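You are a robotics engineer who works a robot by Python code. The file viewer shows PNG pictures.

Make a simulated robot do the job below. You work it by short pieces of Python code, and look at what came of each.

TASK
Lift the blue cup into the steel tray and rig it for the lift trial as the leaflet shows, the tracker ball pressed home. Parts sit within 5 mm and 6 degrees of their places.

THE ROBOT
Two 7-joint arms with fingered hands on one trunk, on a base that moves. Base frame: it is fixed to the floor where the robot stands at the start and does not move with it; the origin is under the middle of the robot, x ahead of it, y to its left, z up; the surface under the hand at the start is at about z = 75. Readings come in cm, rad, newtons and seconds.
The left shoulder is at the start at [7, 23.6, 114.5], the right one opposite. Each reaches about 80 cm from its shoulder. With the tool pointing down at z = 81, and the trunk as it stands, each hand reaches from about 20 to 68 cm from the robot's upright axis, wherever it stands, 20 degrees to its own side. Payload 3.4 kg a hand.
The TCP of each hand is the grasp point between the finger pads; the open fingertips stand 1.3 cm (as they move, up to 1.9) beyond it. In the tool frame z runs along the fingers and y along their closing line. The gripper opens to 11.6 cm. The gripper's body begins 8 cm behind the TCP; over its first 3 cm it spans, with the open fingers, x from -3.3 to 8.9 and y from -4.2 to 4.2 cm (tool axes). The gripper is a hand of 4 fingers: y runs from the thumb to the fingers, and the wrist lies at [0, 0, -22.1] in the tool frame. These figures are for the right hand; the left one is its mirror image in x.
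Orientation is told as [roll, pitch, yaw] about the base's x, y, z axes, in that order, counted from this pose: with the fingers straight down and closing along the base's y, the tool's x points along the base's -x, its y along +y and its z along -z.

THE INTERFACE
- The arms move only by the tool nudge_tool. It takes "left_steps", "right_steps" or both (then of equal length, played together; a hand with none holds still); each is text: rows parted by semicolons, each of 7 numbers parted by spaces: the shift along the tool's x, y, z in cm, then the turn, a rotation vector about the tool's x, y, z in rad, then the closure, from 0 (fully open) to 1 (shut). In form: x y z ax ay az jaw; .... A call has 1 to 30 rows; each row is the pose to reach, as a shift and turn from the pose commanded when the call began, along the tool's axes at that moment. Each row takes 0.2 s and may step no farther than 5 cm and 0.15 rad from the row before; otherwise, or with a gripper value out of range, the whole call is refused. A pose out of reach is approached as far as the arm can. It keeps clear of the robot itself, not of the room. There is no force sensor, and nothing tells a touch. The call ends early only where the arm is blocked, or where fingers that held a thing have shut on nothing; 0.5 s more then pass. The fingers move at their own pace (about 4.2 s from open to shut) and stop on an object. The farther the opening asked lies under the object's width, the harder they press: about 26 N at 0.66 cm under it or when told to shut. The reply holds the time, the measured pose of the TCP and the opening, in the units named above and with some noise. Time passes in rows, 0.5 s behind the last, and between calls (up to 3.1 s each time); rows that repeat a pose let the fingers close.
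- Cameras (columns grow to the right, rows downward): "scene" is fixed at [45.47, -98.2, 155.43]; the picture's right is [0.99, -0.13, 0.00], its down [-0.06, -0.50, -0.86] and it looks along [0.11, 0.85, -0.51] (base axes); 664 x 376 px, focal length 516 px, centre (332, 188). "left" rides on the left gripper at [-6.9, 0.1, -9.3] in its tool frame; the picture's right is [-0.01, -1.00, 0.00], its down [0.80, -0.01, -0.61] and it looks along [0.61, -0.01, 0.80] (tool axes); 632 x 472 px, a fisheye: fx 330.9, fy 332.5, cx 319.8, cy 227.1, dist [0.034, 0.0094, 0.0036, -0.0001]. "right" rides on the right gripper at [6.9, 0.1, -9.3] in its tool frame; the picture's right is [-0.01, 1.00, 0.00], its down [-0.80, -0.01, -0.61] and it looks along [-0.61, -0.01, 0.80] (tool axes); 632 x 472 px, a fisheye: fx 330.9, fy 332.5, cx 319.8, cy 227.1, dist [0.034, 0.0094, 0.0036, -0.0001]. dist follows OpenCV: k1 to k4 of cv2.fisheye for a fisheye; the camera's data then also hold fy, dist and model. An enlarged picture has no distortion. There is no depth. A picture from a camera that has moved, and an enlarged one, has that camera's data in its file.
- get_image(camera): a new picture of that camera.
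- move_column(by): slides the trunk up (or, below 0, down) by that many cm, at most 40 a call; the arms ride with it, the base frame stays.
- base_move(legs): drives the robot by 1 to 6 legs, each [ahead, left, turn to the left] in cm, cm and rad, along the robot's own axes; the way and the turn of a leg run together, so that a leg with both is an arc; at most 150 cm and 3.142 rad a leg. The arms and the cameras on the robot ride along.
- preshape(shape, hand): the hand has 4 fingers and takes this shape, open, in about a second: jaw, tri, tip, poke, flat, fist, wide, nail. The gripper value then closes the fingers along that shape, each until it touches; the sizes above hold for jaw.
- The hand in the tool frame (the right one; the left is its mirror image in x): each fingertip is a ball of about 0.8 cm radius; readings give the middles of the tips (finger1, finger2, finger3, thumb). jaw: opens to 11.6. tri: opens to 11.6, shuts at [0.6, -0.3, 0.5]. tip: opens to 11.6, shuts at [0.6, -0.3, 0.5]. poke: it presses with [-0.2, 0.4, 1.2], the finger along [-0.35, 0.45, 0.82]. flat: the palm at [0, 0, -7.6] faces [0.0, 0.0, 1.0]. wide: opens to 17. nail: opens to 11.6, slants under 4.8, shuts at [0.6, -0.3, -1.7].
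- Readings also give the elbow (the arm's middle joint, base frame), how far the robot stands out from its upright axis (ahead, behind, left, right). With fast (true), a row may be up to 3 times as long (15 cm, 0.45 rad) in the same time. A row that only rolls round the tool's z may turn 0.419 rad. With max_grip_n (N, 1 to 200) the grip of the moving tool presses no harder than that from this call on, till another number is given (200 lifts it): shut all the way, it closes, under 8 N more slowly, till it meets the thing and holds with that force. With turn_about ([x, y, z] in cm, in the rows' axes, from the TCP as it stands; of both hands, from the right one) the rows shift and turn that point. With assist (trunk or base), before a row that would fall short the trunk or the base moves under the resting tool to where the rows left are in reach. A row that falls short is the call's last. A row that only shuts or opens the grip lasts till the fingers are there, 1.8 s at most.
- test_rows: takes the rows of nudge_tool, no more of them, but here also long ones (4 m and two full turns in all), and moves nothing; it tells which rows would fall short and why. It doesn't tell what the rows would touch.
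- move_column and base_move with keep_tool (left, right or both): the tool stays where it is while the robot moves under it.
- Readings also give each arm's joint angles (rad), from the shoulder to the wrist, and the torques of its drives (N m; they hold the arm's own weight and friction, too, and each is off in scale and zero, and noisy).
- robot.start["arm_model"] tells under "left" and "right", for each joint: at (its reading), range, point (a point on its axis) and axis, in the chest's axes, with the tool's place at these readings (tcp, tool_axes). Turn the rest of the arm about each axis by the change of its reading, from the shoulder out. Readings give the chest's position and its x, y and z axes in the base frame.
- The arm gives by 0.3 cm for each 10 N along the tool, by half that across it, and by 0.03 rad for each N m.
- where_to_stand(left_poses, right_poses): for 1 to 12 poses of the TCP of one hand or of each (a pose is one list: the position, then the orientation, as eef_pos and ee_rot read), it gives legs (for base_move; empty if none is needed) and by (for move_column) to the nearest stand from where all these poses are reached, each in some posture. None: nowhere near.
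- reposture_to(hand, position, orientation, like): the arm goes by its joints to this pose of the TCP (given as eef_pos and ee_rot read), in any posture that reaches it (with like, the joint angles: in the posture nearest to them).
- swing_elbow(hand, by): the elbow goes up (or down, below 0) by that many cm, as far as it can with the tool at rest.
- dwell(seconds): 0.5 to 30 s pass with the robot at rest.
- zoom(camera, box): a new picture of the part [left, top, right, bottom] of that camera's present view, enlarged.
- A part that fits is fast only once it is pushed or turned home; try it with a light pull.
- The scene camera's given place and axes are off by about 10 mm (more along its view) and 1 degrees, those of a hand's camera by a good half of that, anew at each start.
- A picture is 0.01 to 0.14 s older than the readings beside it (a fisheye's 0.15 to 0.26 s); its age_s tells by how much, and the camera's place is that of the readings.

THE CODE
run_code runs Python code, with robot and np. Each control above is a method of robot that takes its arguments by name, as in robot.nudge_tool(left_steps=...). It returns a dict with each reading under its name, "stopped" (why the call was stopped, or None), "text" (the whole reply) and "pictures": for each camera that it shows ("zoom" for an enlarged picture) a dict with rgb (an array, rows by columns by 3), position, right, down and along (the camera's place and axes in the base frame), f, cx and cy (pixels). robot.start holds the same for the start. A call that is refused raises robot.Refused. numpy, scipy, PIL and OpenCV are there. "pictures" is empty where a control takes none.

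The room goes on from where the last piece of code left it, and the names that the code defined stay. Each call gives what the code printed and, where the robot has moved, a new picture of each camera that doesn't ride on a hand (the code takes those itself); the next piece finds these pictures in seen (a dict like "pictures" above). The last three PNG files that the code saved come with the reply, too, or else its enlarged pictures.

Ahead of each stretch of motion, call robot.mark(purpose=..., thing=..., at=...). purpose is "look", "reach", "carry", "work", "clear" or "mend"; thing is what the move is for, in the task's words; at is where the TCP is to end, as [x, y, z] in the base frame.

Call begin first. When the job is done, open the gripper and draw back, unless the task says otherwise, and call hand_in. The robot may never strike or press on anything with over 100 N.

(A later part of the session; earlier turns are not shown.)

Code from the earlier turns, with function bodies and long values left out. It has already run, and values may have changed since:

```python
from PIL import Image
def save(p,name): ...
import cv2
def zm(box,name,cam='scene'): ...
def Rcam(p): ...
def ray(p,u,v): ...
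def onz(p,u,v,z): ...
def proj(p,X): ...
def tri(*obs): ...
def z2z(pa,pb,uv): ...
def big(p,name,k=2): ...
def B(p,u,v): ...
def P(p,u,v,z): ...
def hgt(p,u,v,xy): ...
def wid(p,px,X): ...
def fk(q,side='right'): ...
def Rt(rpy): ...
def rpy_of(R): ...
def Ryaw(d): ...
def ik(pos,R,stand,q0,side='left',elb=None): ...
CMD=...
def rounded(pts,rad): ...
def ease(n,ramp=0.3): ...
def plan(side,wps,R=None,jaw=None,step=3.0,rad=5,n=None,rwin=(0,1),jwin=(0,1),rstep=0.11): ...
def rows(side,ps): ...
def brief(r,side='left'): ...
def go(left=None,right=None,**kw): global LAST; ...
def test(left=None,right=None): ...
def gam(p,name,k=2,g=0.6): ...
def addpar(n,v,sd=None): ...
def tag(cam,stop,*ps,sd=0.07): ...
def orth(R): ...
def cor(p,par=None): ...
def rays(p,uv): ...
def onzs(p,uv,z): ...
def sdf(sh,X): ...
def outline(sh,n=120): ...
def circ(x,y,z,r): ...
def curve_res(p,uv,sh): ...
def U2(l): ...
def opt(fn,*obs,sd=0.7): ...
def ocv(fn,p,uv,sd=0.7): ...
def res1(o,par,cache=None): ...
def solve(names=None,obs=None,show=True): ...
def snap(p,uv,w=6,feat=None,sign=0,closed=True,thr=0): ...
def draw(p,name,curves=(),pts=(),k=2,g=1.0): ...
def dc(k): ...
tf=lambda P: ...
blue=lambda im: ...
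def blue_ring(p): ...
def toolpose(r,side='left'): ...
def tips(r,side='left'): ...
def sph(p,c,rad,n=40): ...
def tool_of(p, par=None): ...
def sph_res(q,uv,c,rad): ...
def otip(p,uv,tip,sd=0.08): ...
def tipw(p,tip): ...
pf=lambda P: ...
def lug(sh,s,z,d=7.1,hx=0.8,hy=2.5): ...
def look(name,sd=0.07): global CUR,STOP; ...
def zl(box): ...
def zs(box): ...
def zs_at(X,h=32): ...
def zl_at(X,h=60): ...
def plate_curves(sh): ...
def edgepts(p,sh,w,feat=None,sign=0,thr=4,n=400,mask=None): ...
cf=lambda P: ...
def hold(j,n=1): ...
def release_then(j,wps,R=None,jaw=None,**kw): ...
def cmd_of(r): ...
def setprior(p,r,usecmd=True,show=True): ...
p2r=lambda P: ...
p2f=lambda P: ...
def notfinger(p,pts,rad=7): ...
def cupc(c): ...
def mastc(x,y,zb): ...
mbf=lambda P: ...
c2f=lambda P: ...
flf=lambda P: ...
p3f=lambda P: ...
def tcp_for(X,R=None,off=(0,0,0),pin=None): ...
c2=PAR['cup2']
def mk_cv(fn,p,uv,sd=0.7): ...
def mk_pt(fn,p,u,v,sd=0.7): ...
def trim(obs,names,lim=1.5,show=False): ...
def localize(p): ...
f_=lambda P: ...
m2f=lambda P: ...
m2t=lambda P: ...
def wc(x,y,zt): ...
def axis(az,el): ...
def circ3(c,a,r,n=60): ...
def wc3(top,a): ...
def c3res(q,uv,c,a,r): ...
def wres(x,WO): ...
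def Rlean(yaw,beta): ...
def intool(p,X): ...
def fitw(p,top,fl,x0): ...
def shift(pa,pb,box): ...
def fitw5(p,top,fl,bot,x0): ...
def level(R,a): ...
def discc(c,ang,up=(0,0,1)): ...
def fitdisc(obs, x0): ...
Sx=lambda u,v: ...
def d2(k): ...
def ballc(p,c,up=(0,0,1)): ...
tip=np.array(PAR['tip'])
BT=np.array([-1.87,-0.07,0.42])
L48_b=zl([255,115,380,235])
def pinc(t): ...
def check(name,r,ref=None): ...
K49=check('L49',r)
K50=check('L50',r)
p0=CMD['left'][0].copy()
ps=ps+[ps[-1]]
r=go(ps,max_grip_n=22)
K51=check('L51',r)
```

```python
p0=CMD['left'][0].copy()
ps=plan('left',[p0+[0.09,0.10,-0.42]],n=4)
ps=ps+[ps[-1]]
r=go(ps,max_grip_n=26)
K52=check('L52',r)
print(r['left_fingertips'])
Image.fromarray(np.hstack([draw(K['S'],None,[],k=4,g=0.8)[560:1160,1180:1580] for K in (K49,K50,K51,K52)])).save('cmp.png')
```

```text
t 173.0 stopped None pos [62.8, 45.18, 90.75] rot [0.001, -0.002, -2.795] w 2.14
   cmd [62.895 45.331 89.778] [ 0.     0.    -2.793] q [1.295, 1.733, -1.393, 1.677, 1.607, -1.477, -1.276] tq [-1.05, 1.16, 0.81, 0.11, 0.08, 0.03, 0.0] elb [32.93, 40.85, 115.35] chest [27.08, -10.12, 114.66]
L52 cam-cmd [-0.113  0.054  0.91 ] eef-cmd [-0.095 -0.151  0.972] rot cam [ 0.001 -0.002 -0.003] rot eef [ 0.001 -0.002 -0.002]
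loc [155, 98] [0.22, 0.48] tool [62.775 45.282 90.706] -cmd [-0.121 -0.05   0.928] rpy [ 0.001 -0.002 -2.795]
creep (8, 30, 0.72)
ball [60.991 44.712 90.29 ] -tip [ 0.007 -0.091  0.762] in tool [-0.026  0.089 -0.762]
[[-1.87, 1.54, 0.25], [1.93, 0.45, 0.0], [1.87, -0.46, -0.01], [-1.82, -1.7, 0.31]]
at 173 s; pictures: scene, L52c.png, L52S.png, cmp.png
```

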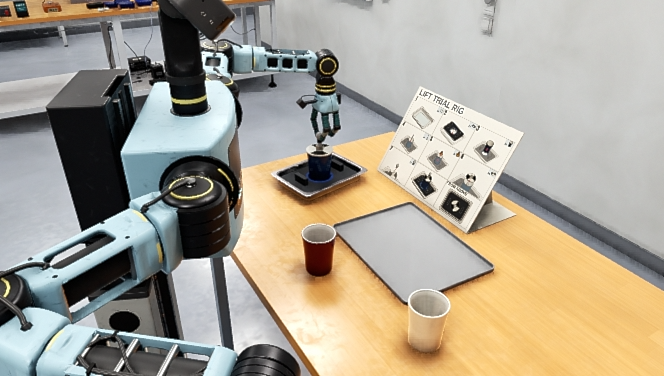

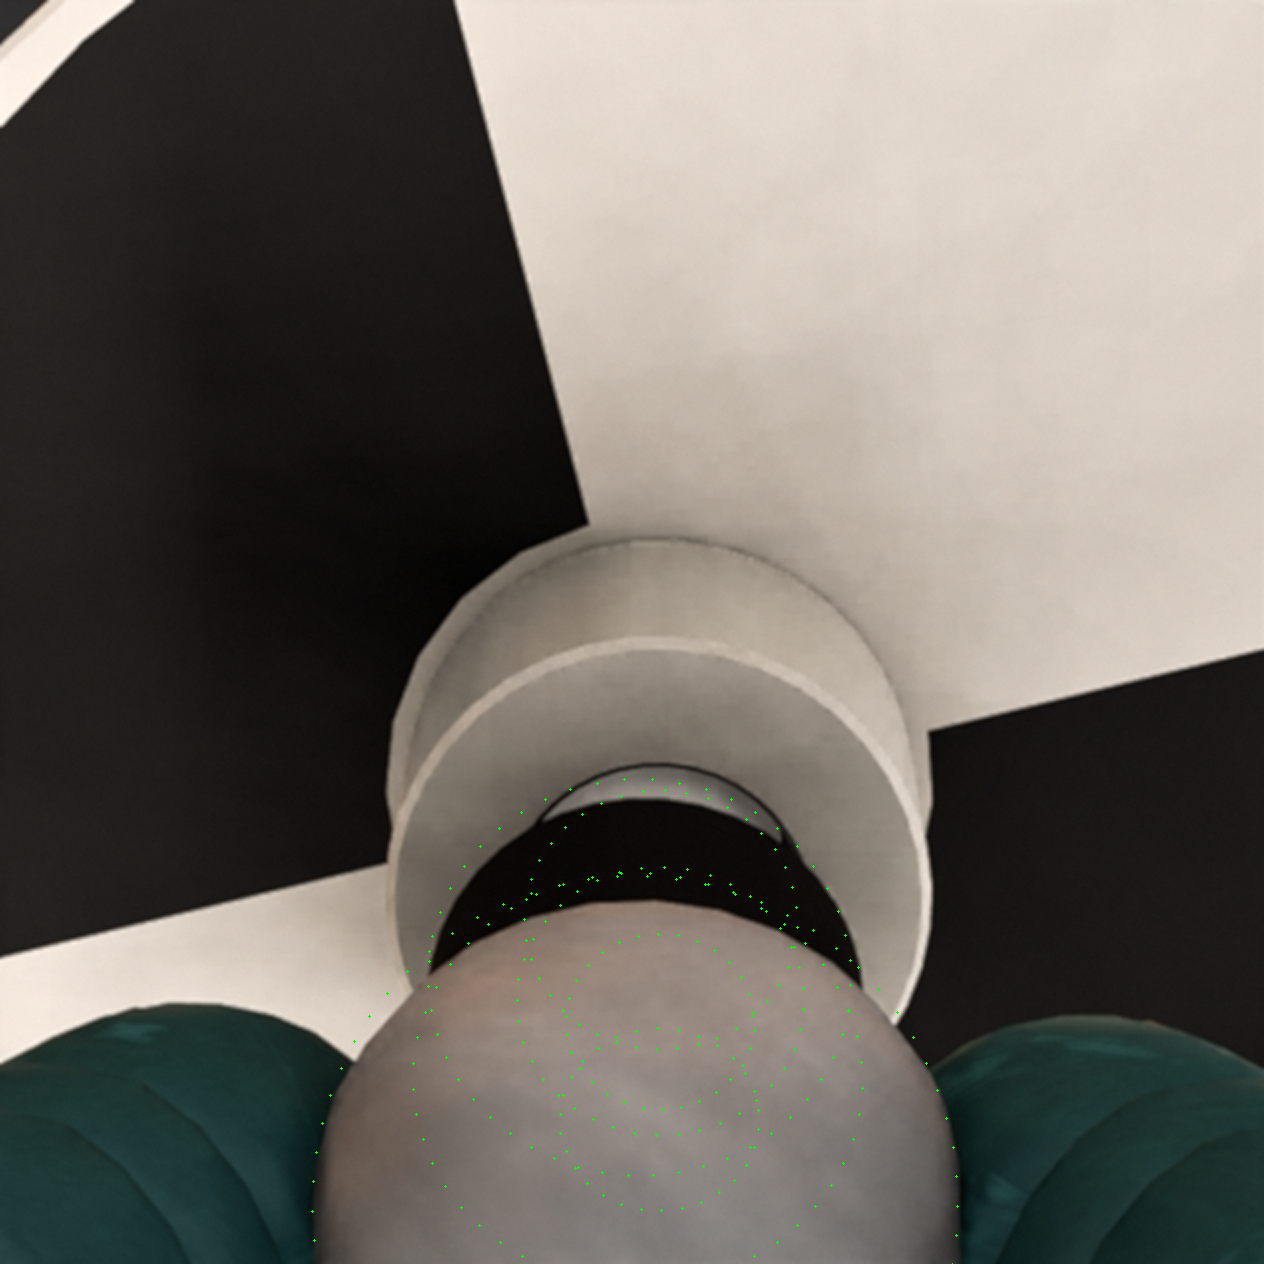

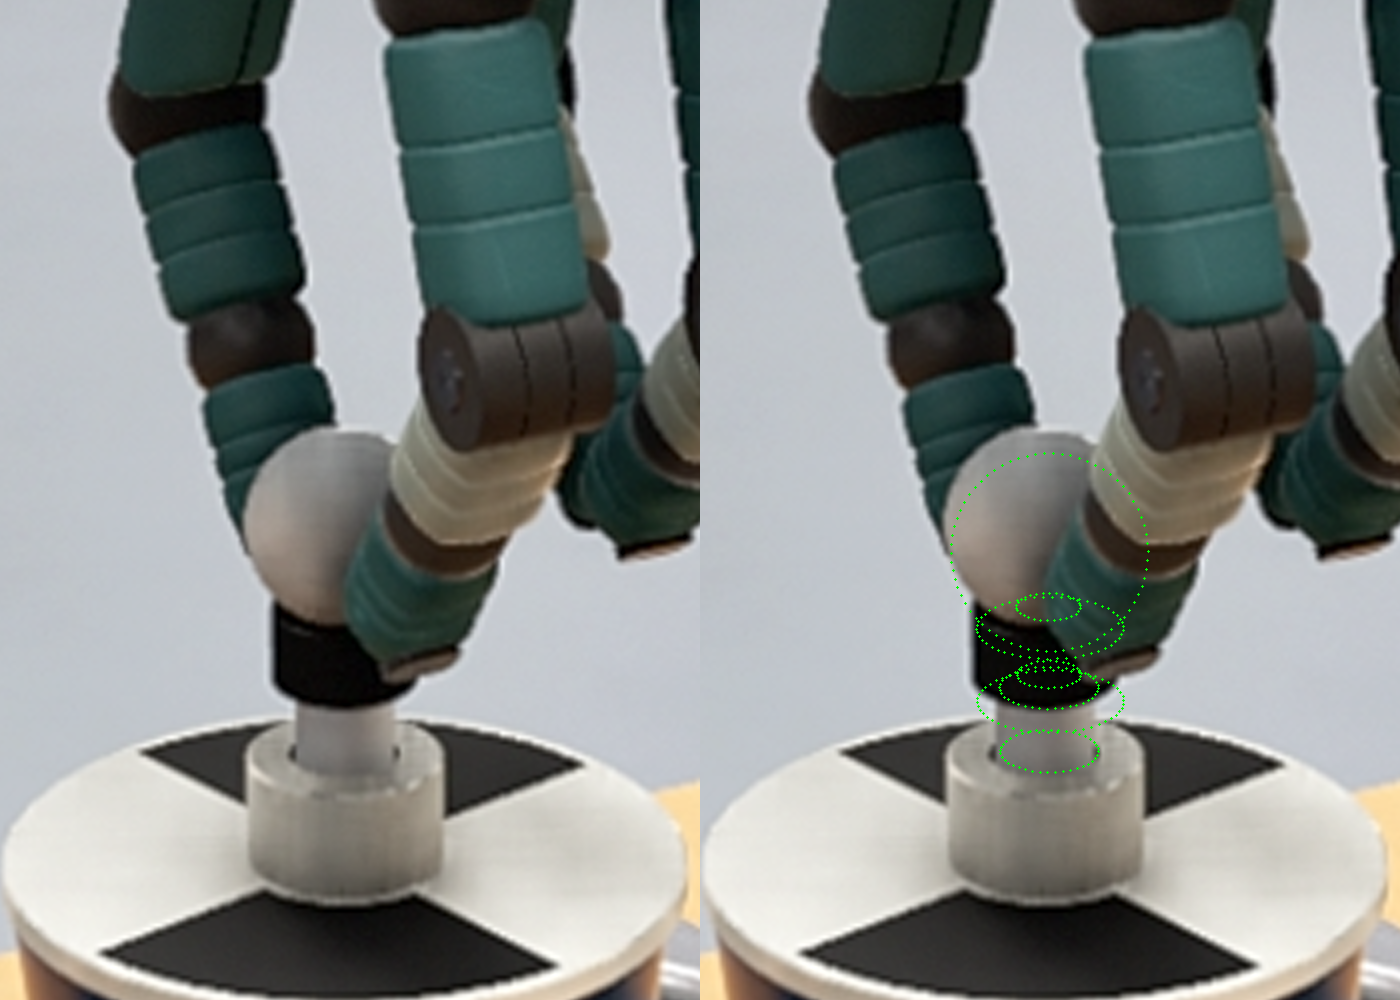

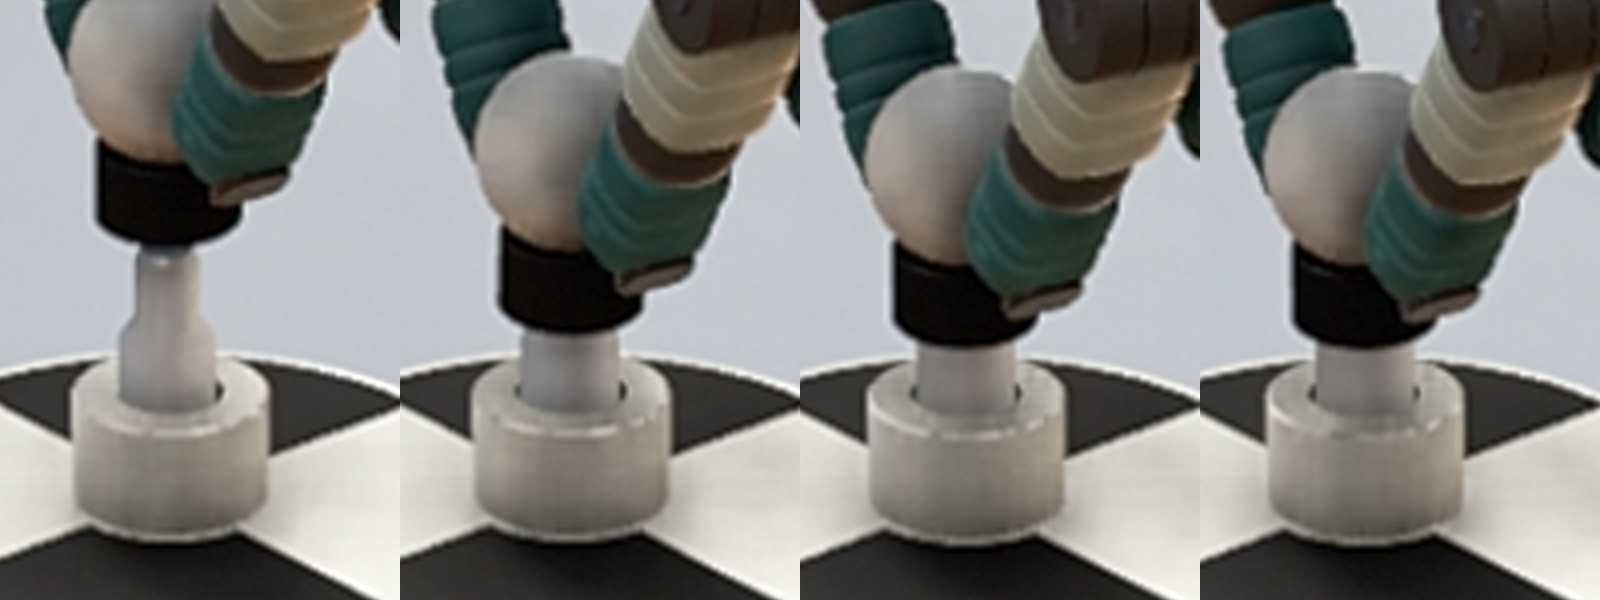

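```python
tgt=np.array([62.82,45.30,91.08])
robot.mark(purpose='work',thing='tracker ball',at=[float(x) for x in tgt])
ps=plan('left',[tgt],n=6)
r=go(ps,max_grip_n=20)
K53=check('L53',r)
print(r['left_fingertips'])
Image.fromarray(np.hstack([draw(K['S'],None,[],k=4,g=0.8)[560:1160,1180:1580] for K in (K49,K50,K52,K53)])).save('cmp.png')
```

```text
t 174.5 stopped None pos [62.73, 45.52, 91.0] rot [0.003, 0.0, -2.795] w 1.96
   cmd [62.82 45.3  91.08] [ 0.     0.    -2.793] q [1.297, 1.745, -1.381, 1.691, 1.609, -1.485, -1.274] tq [7.6, 3.45, 8.04, 0.06, -0.05, -0.09, -0.04] elb [32.64, 41.22, 115.71] chest [27.32, -9.97, 114.6]
L53 cam-cmd [-0.071  0.246 -0.059] eef-cmd [-0.09  0.22 -0.08] rot cam [ 0.003  0.    -0.004] rot eef [ 0.003  0.    -0.002]
loc [155, 110] [0.25, 0.48] tool [62.754 45.434 90.977] -cmd [-0.066  0.134 -0.103] rpy [ 0.004 -0.001 -2.796]
creep (4, 4, 0.79)
ball [60.971 44.864 90.559] -tip [-0.013  0.062  1.031] in tool [ 0.008 -0.059 -1.031]
[[-1.84, 1.56, 0.4], [1.93, 0.45, 0.0], [1.87, -0.46, -0.01], [-1.82, -1.7, 0.31]]
at 175 s; pictures: scene, L53c.png, L53S.png, cmp.png
```

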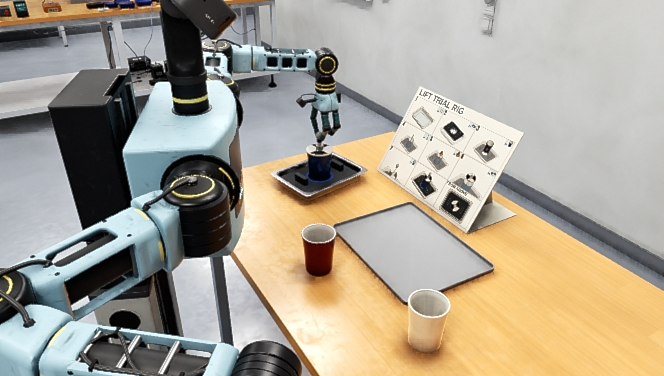

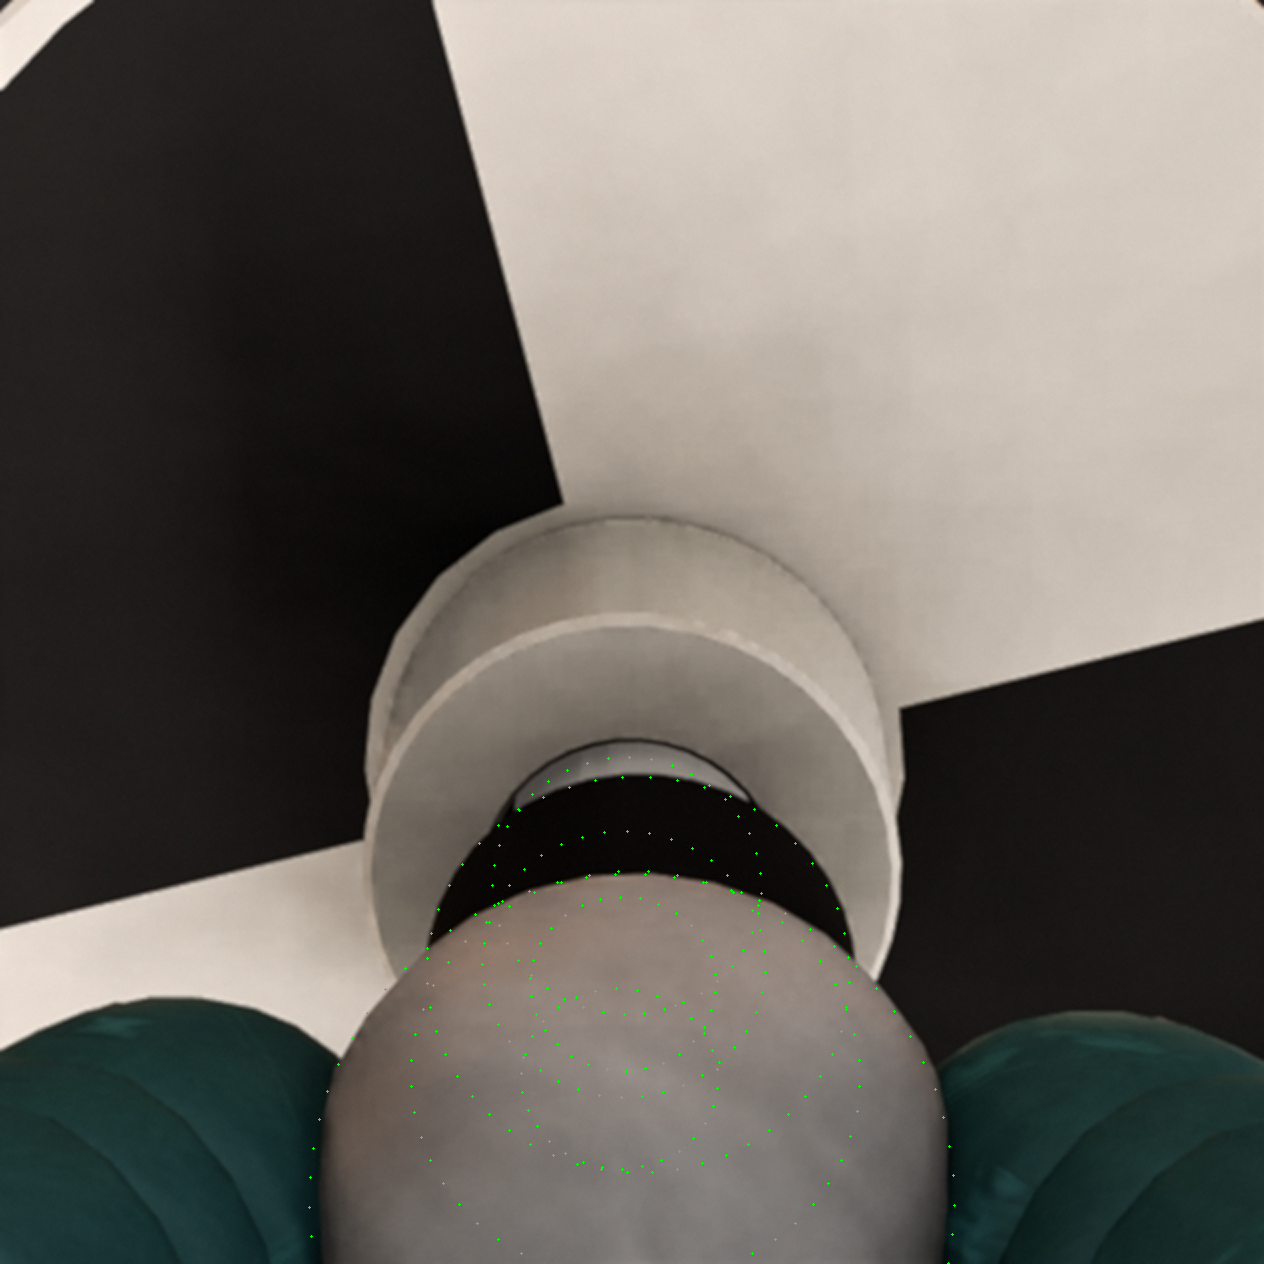

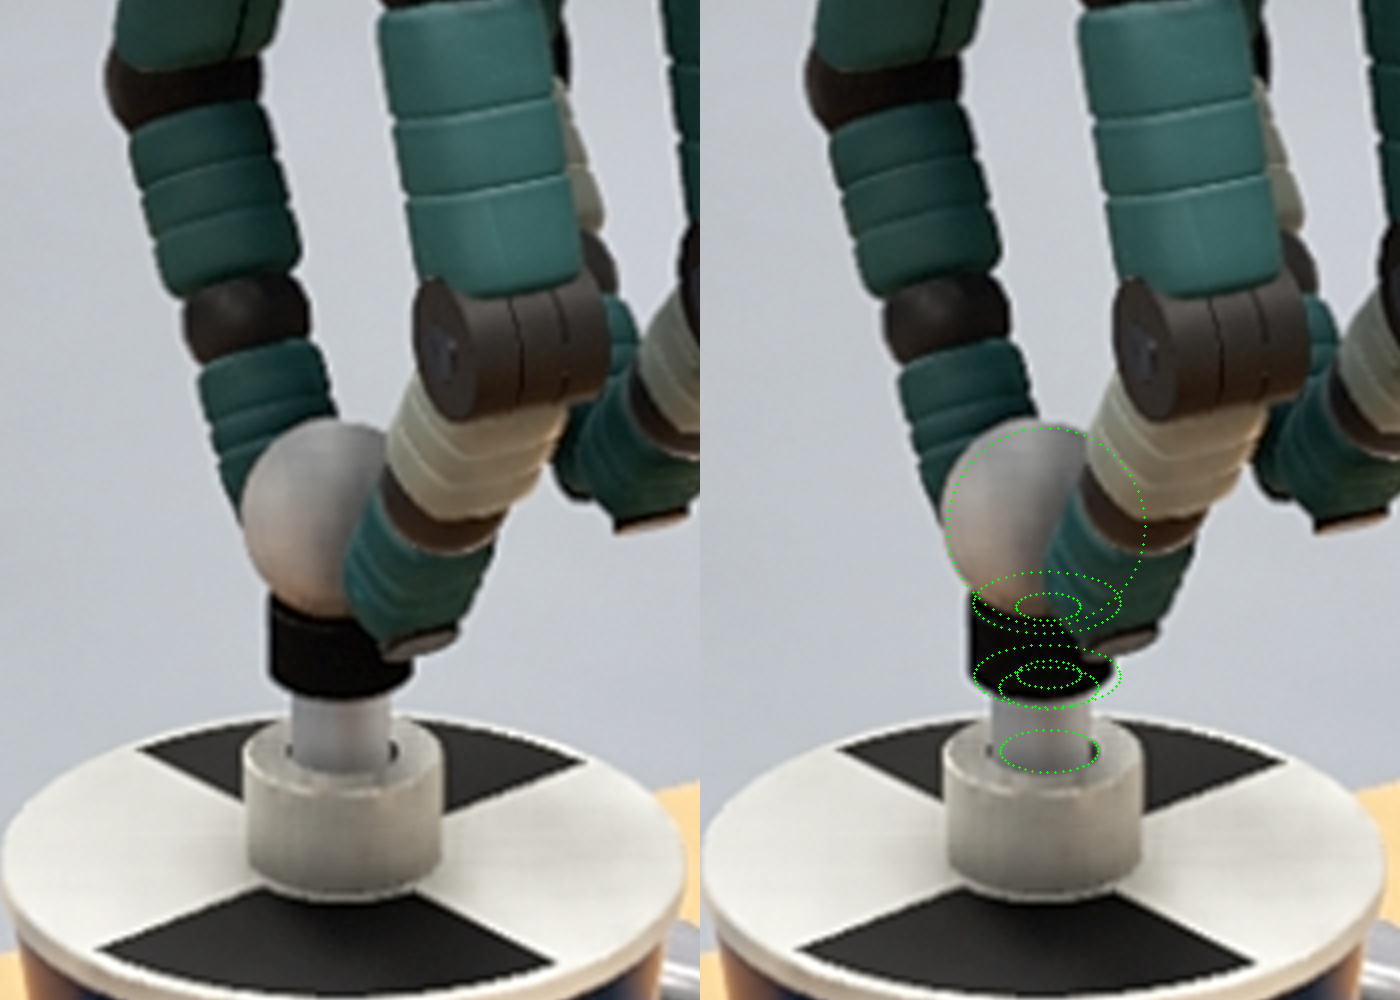

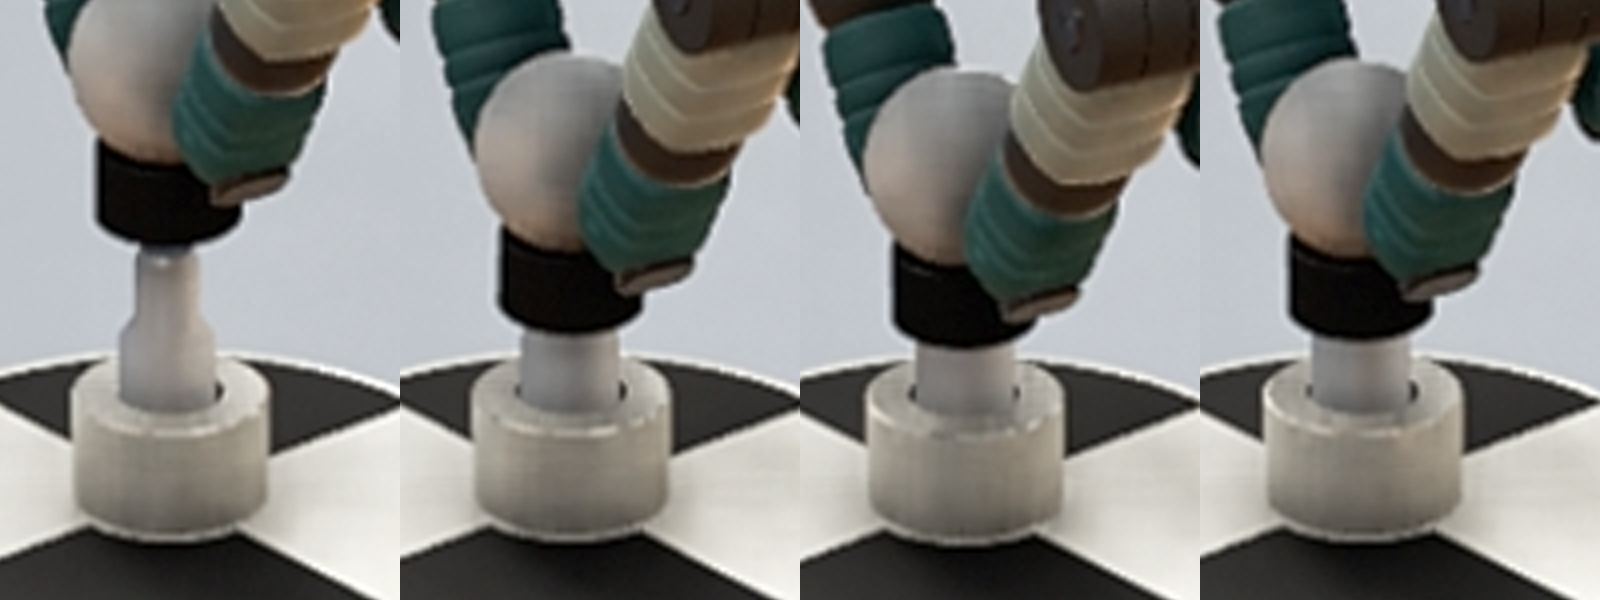

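```python
tgt=np.array([62.86,45.31,91.38])
ps=plan('left',[tgt],n=3)
r=go(ps,max_grip_n=20)
K54=check('L54',r)
Image.fromarray(np.hstack([draw(K['S'],None,[],k=4,g=0.8)[560:1160,1180:1580] for K in (K49,K50,K52,K54)])).save('cmp.png')
```

```text
t 175.4 stopped None pos [62.91, 45.38, 91.27] rot [0.001, 0.002, -2.797] w 1.96
   cmd [62.86 45.31 91.38] [ 0.     0.    -2.793] q [1.3, 1.744, -1.374, 1.691, 1.607, -1.492, -1.272] tq [7.74, 3.16, 8.29, -0.1, -0.01, -0.24, -0.03] elb [32.64, 41.22, 115.71] chest [27.32, -9.97, 114.62]
L54 cam-cmd [-0.054  0.14  -0.038] eef-cmd [ 0.05  0.07 -0.11] rot cam [ 0.     0.002 -0.004] rot eef [ 0.001  0.002 -0.004]
loc [153, 105] [0.25, 0.5] tool [62.878 45.401 91.233] -cmd [ 0.018  0.091 -0.147] rpy [ 0.     0.001 -2.796]
creep (2, 4, 0.76)
ball [61.095 44.834 90.81 ] -tip [0.111 0.032 1.283] in tool [ 0.117  0.008 -1.282]
at 175 s; pictures: scene, L54c.png, L54S.png, cmp.png
```

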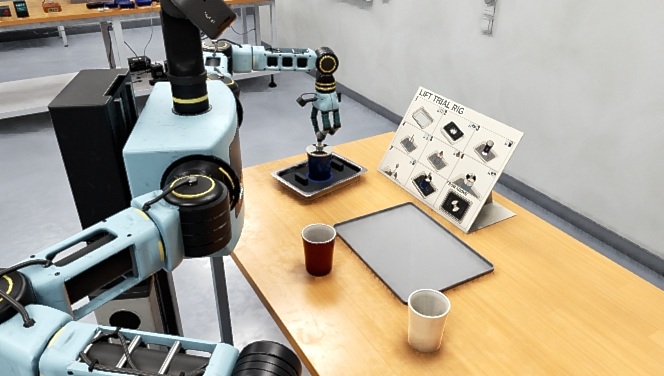

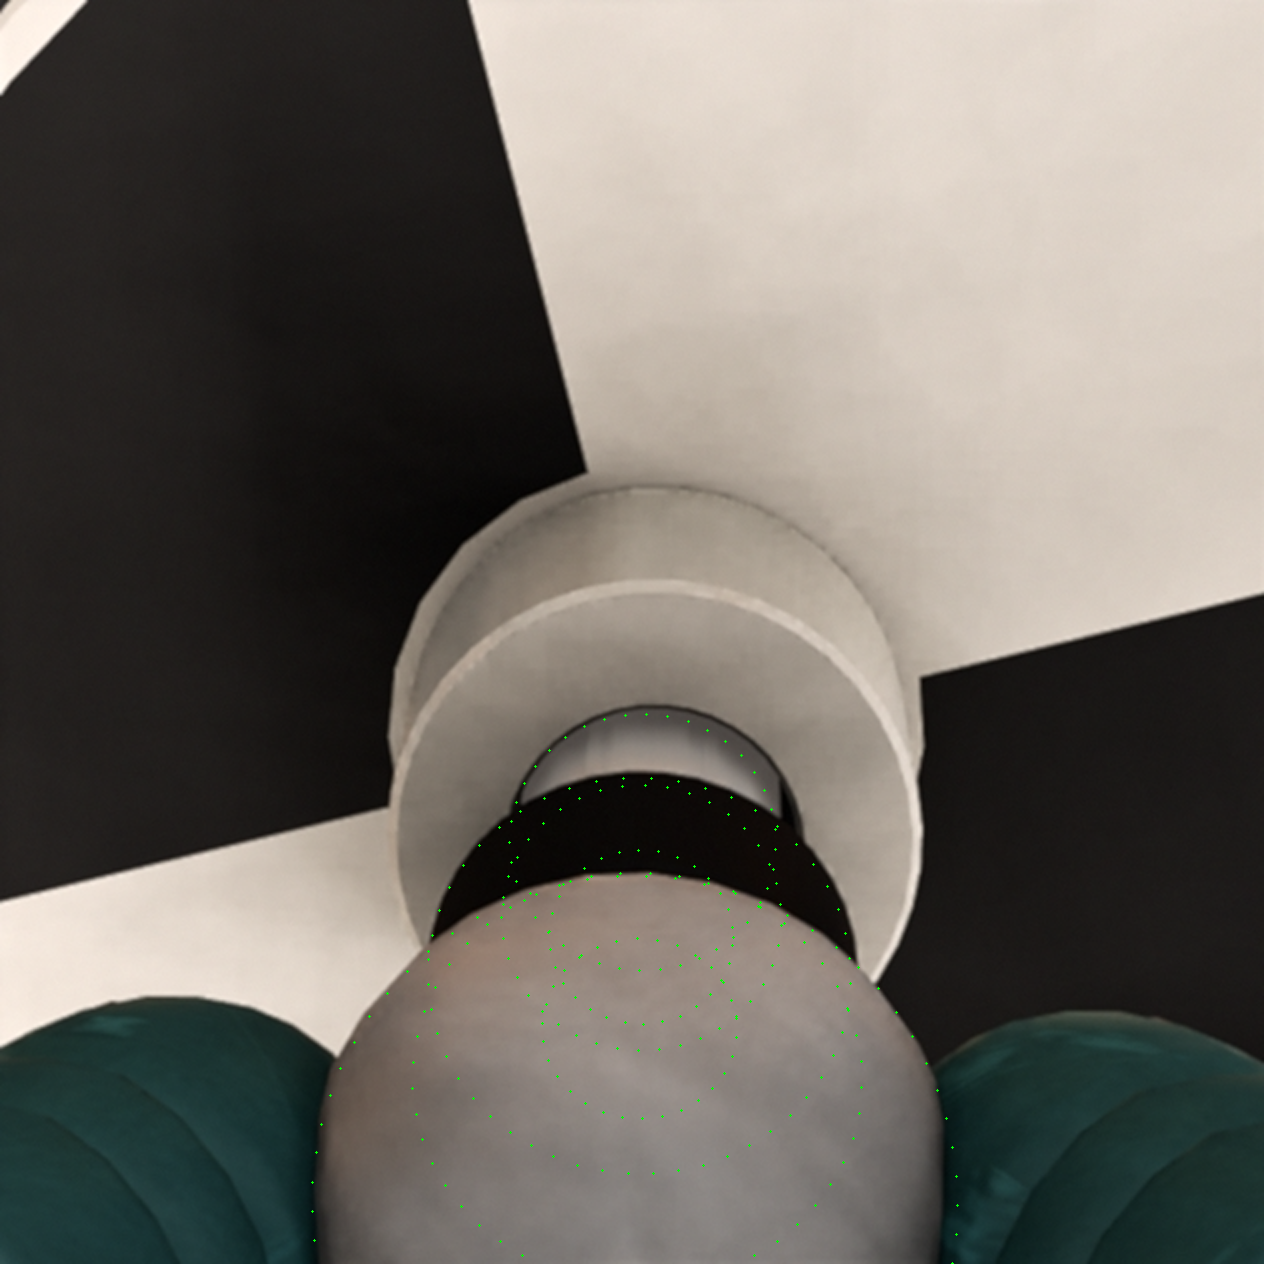

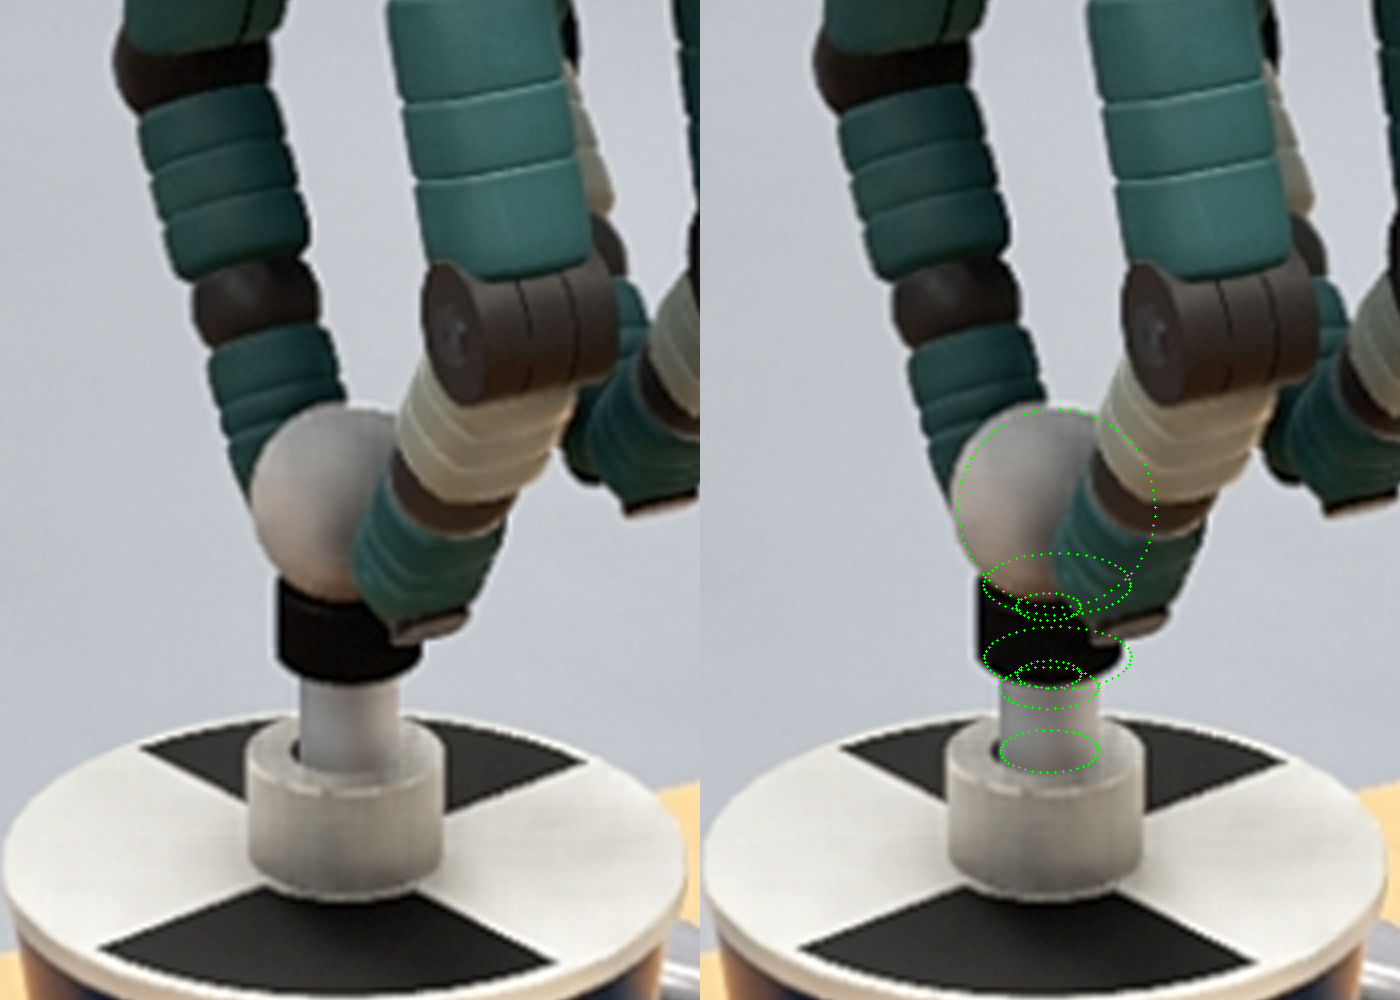

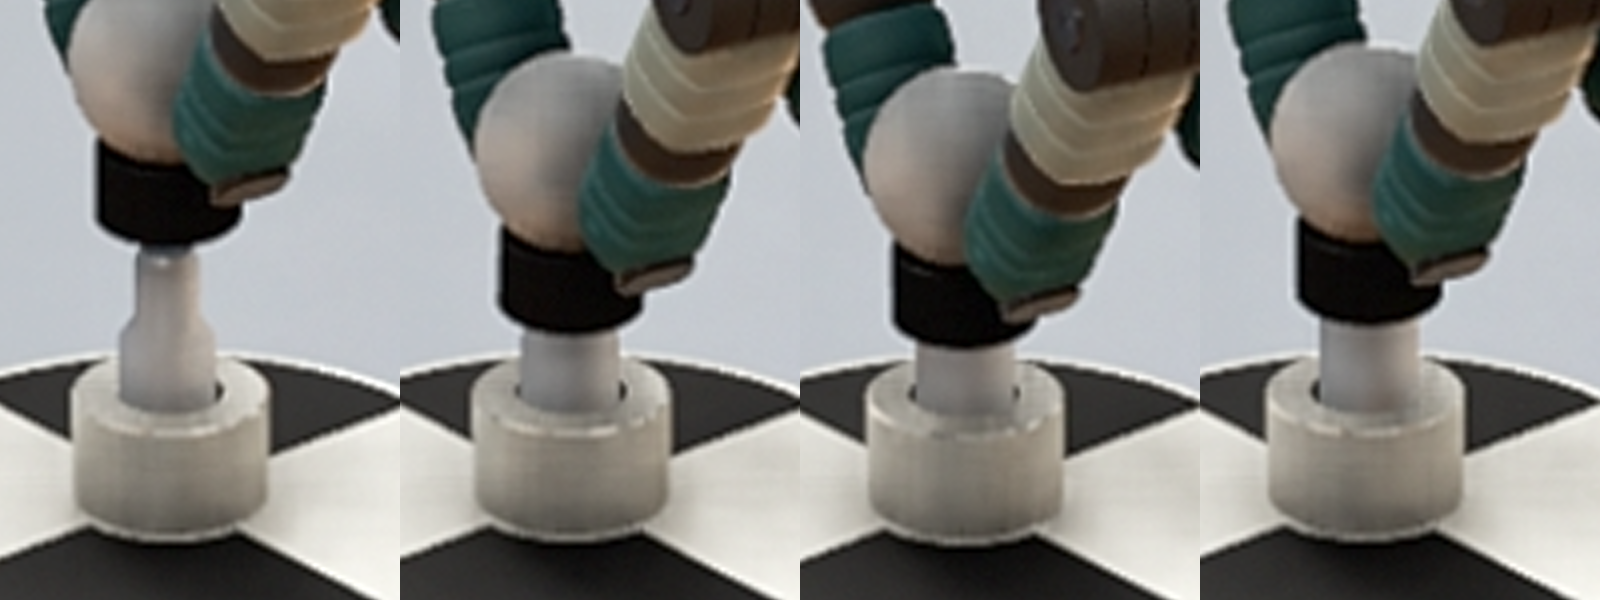

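```python
def crop(K,box,k,key='S',g=1.0):
    x0,y0,x1,y1=box; im=np.asarray(K[key]['rgb'])[y0:y1,x0:x1].astype(np.float32)
    return cv2.resize(im,None,fx=k,fy=k,interpolation=cv2.INTER_CUBIC)
ims=[np.clip((crop(K,(315,205,360,250),9)-80)*2.2,0,255).astype(np.uint8) for K in (K49,K50,K52,K54)]
im2=[np.clip(cv2.resize(crop(K,(240,300,410,470),1,'c'),(405,405),interpolation=cv2.INTER_CUBIC),0,255).astype(np.uint8) for K in (K49,K50,K52,K54)]
Image.fromarray(np.vstack([np.hstack(ims),np.hstack(im2)])).save('cmp.png')
```

```text
at 175 s; pictures: cmp.png
```

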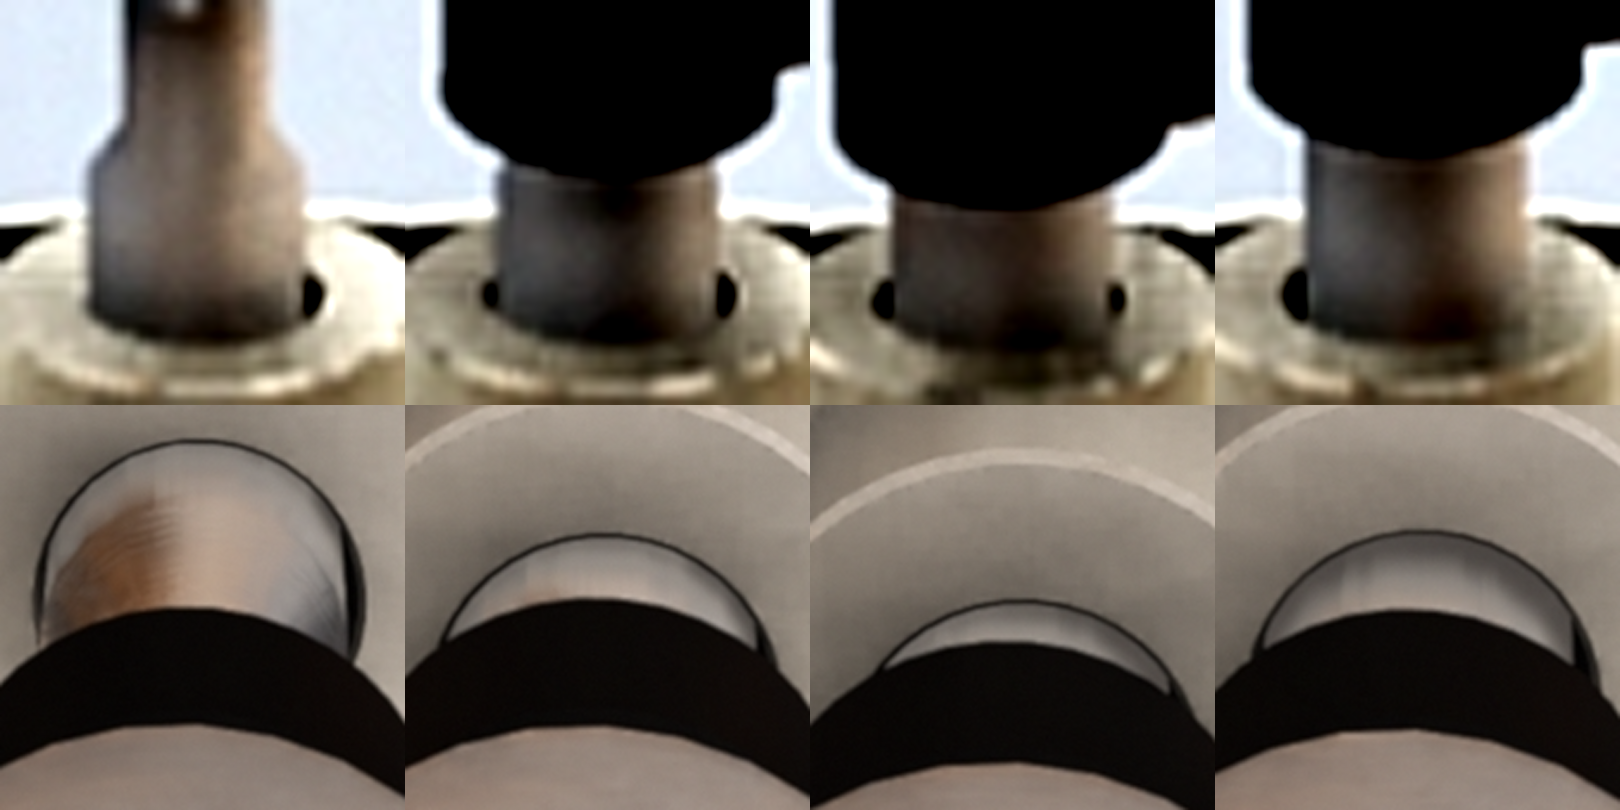

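```python
tgt=np.array([62.82,45.33,90.5])
robot.mark(purpose='work',thing='tracker ball',at=[float(x) for x in tgt])
ps=plan('left',[tgt],n=5)
r=go(ps,max_grip_n=20)
K55=check('L55',r)
Image.fromarray(np.hstack([draw(K['S'],None,[],k=4,g=0.8)[560:1160,1180:1580] for K in (K49,K52,K54,K55)])).save('cmp.png')
```

```text
t 176.9 stopped None pos [62.89, 45.43, 90.93] rot [0.001, 0.0, -2.795] w 1.96
   cmd [62.82 45.33 90.5 ] [ 0.     0.    -2.793] q [1.29, 1.738, -1.381, 1.682, 1.607, -1.48, -1.276] tq [2.79, 2.11, 4.42, -0.3, 0.07, -0.31, 0.0] elb [33.12, 41.04, 115.68] chest [27.29, -9.95, 114.54]
L55 cam-cmd [0.144 0.176 0.544] eef-cmd [0.07 0.1  0.43] rot cam [-0.002  0.    -0.003] rot eef [ 0.001  0.    -0.002]
loc [154, 103] [0.22, 0.44] tool [62.845 45.402 90.898] -cmd [0.025 0.072 0.398] rpy [-0.002 -0.001 -2.795]
creep (2, 22, 0.82)
ball [61.061 44.834 90.48 ] -tip [0.077 0.032 0.953] in tool [ 0.082 -0.005 -0.953]
at 177 s; pictures: scene, L55c.png, L55S.png, cmp.png
```

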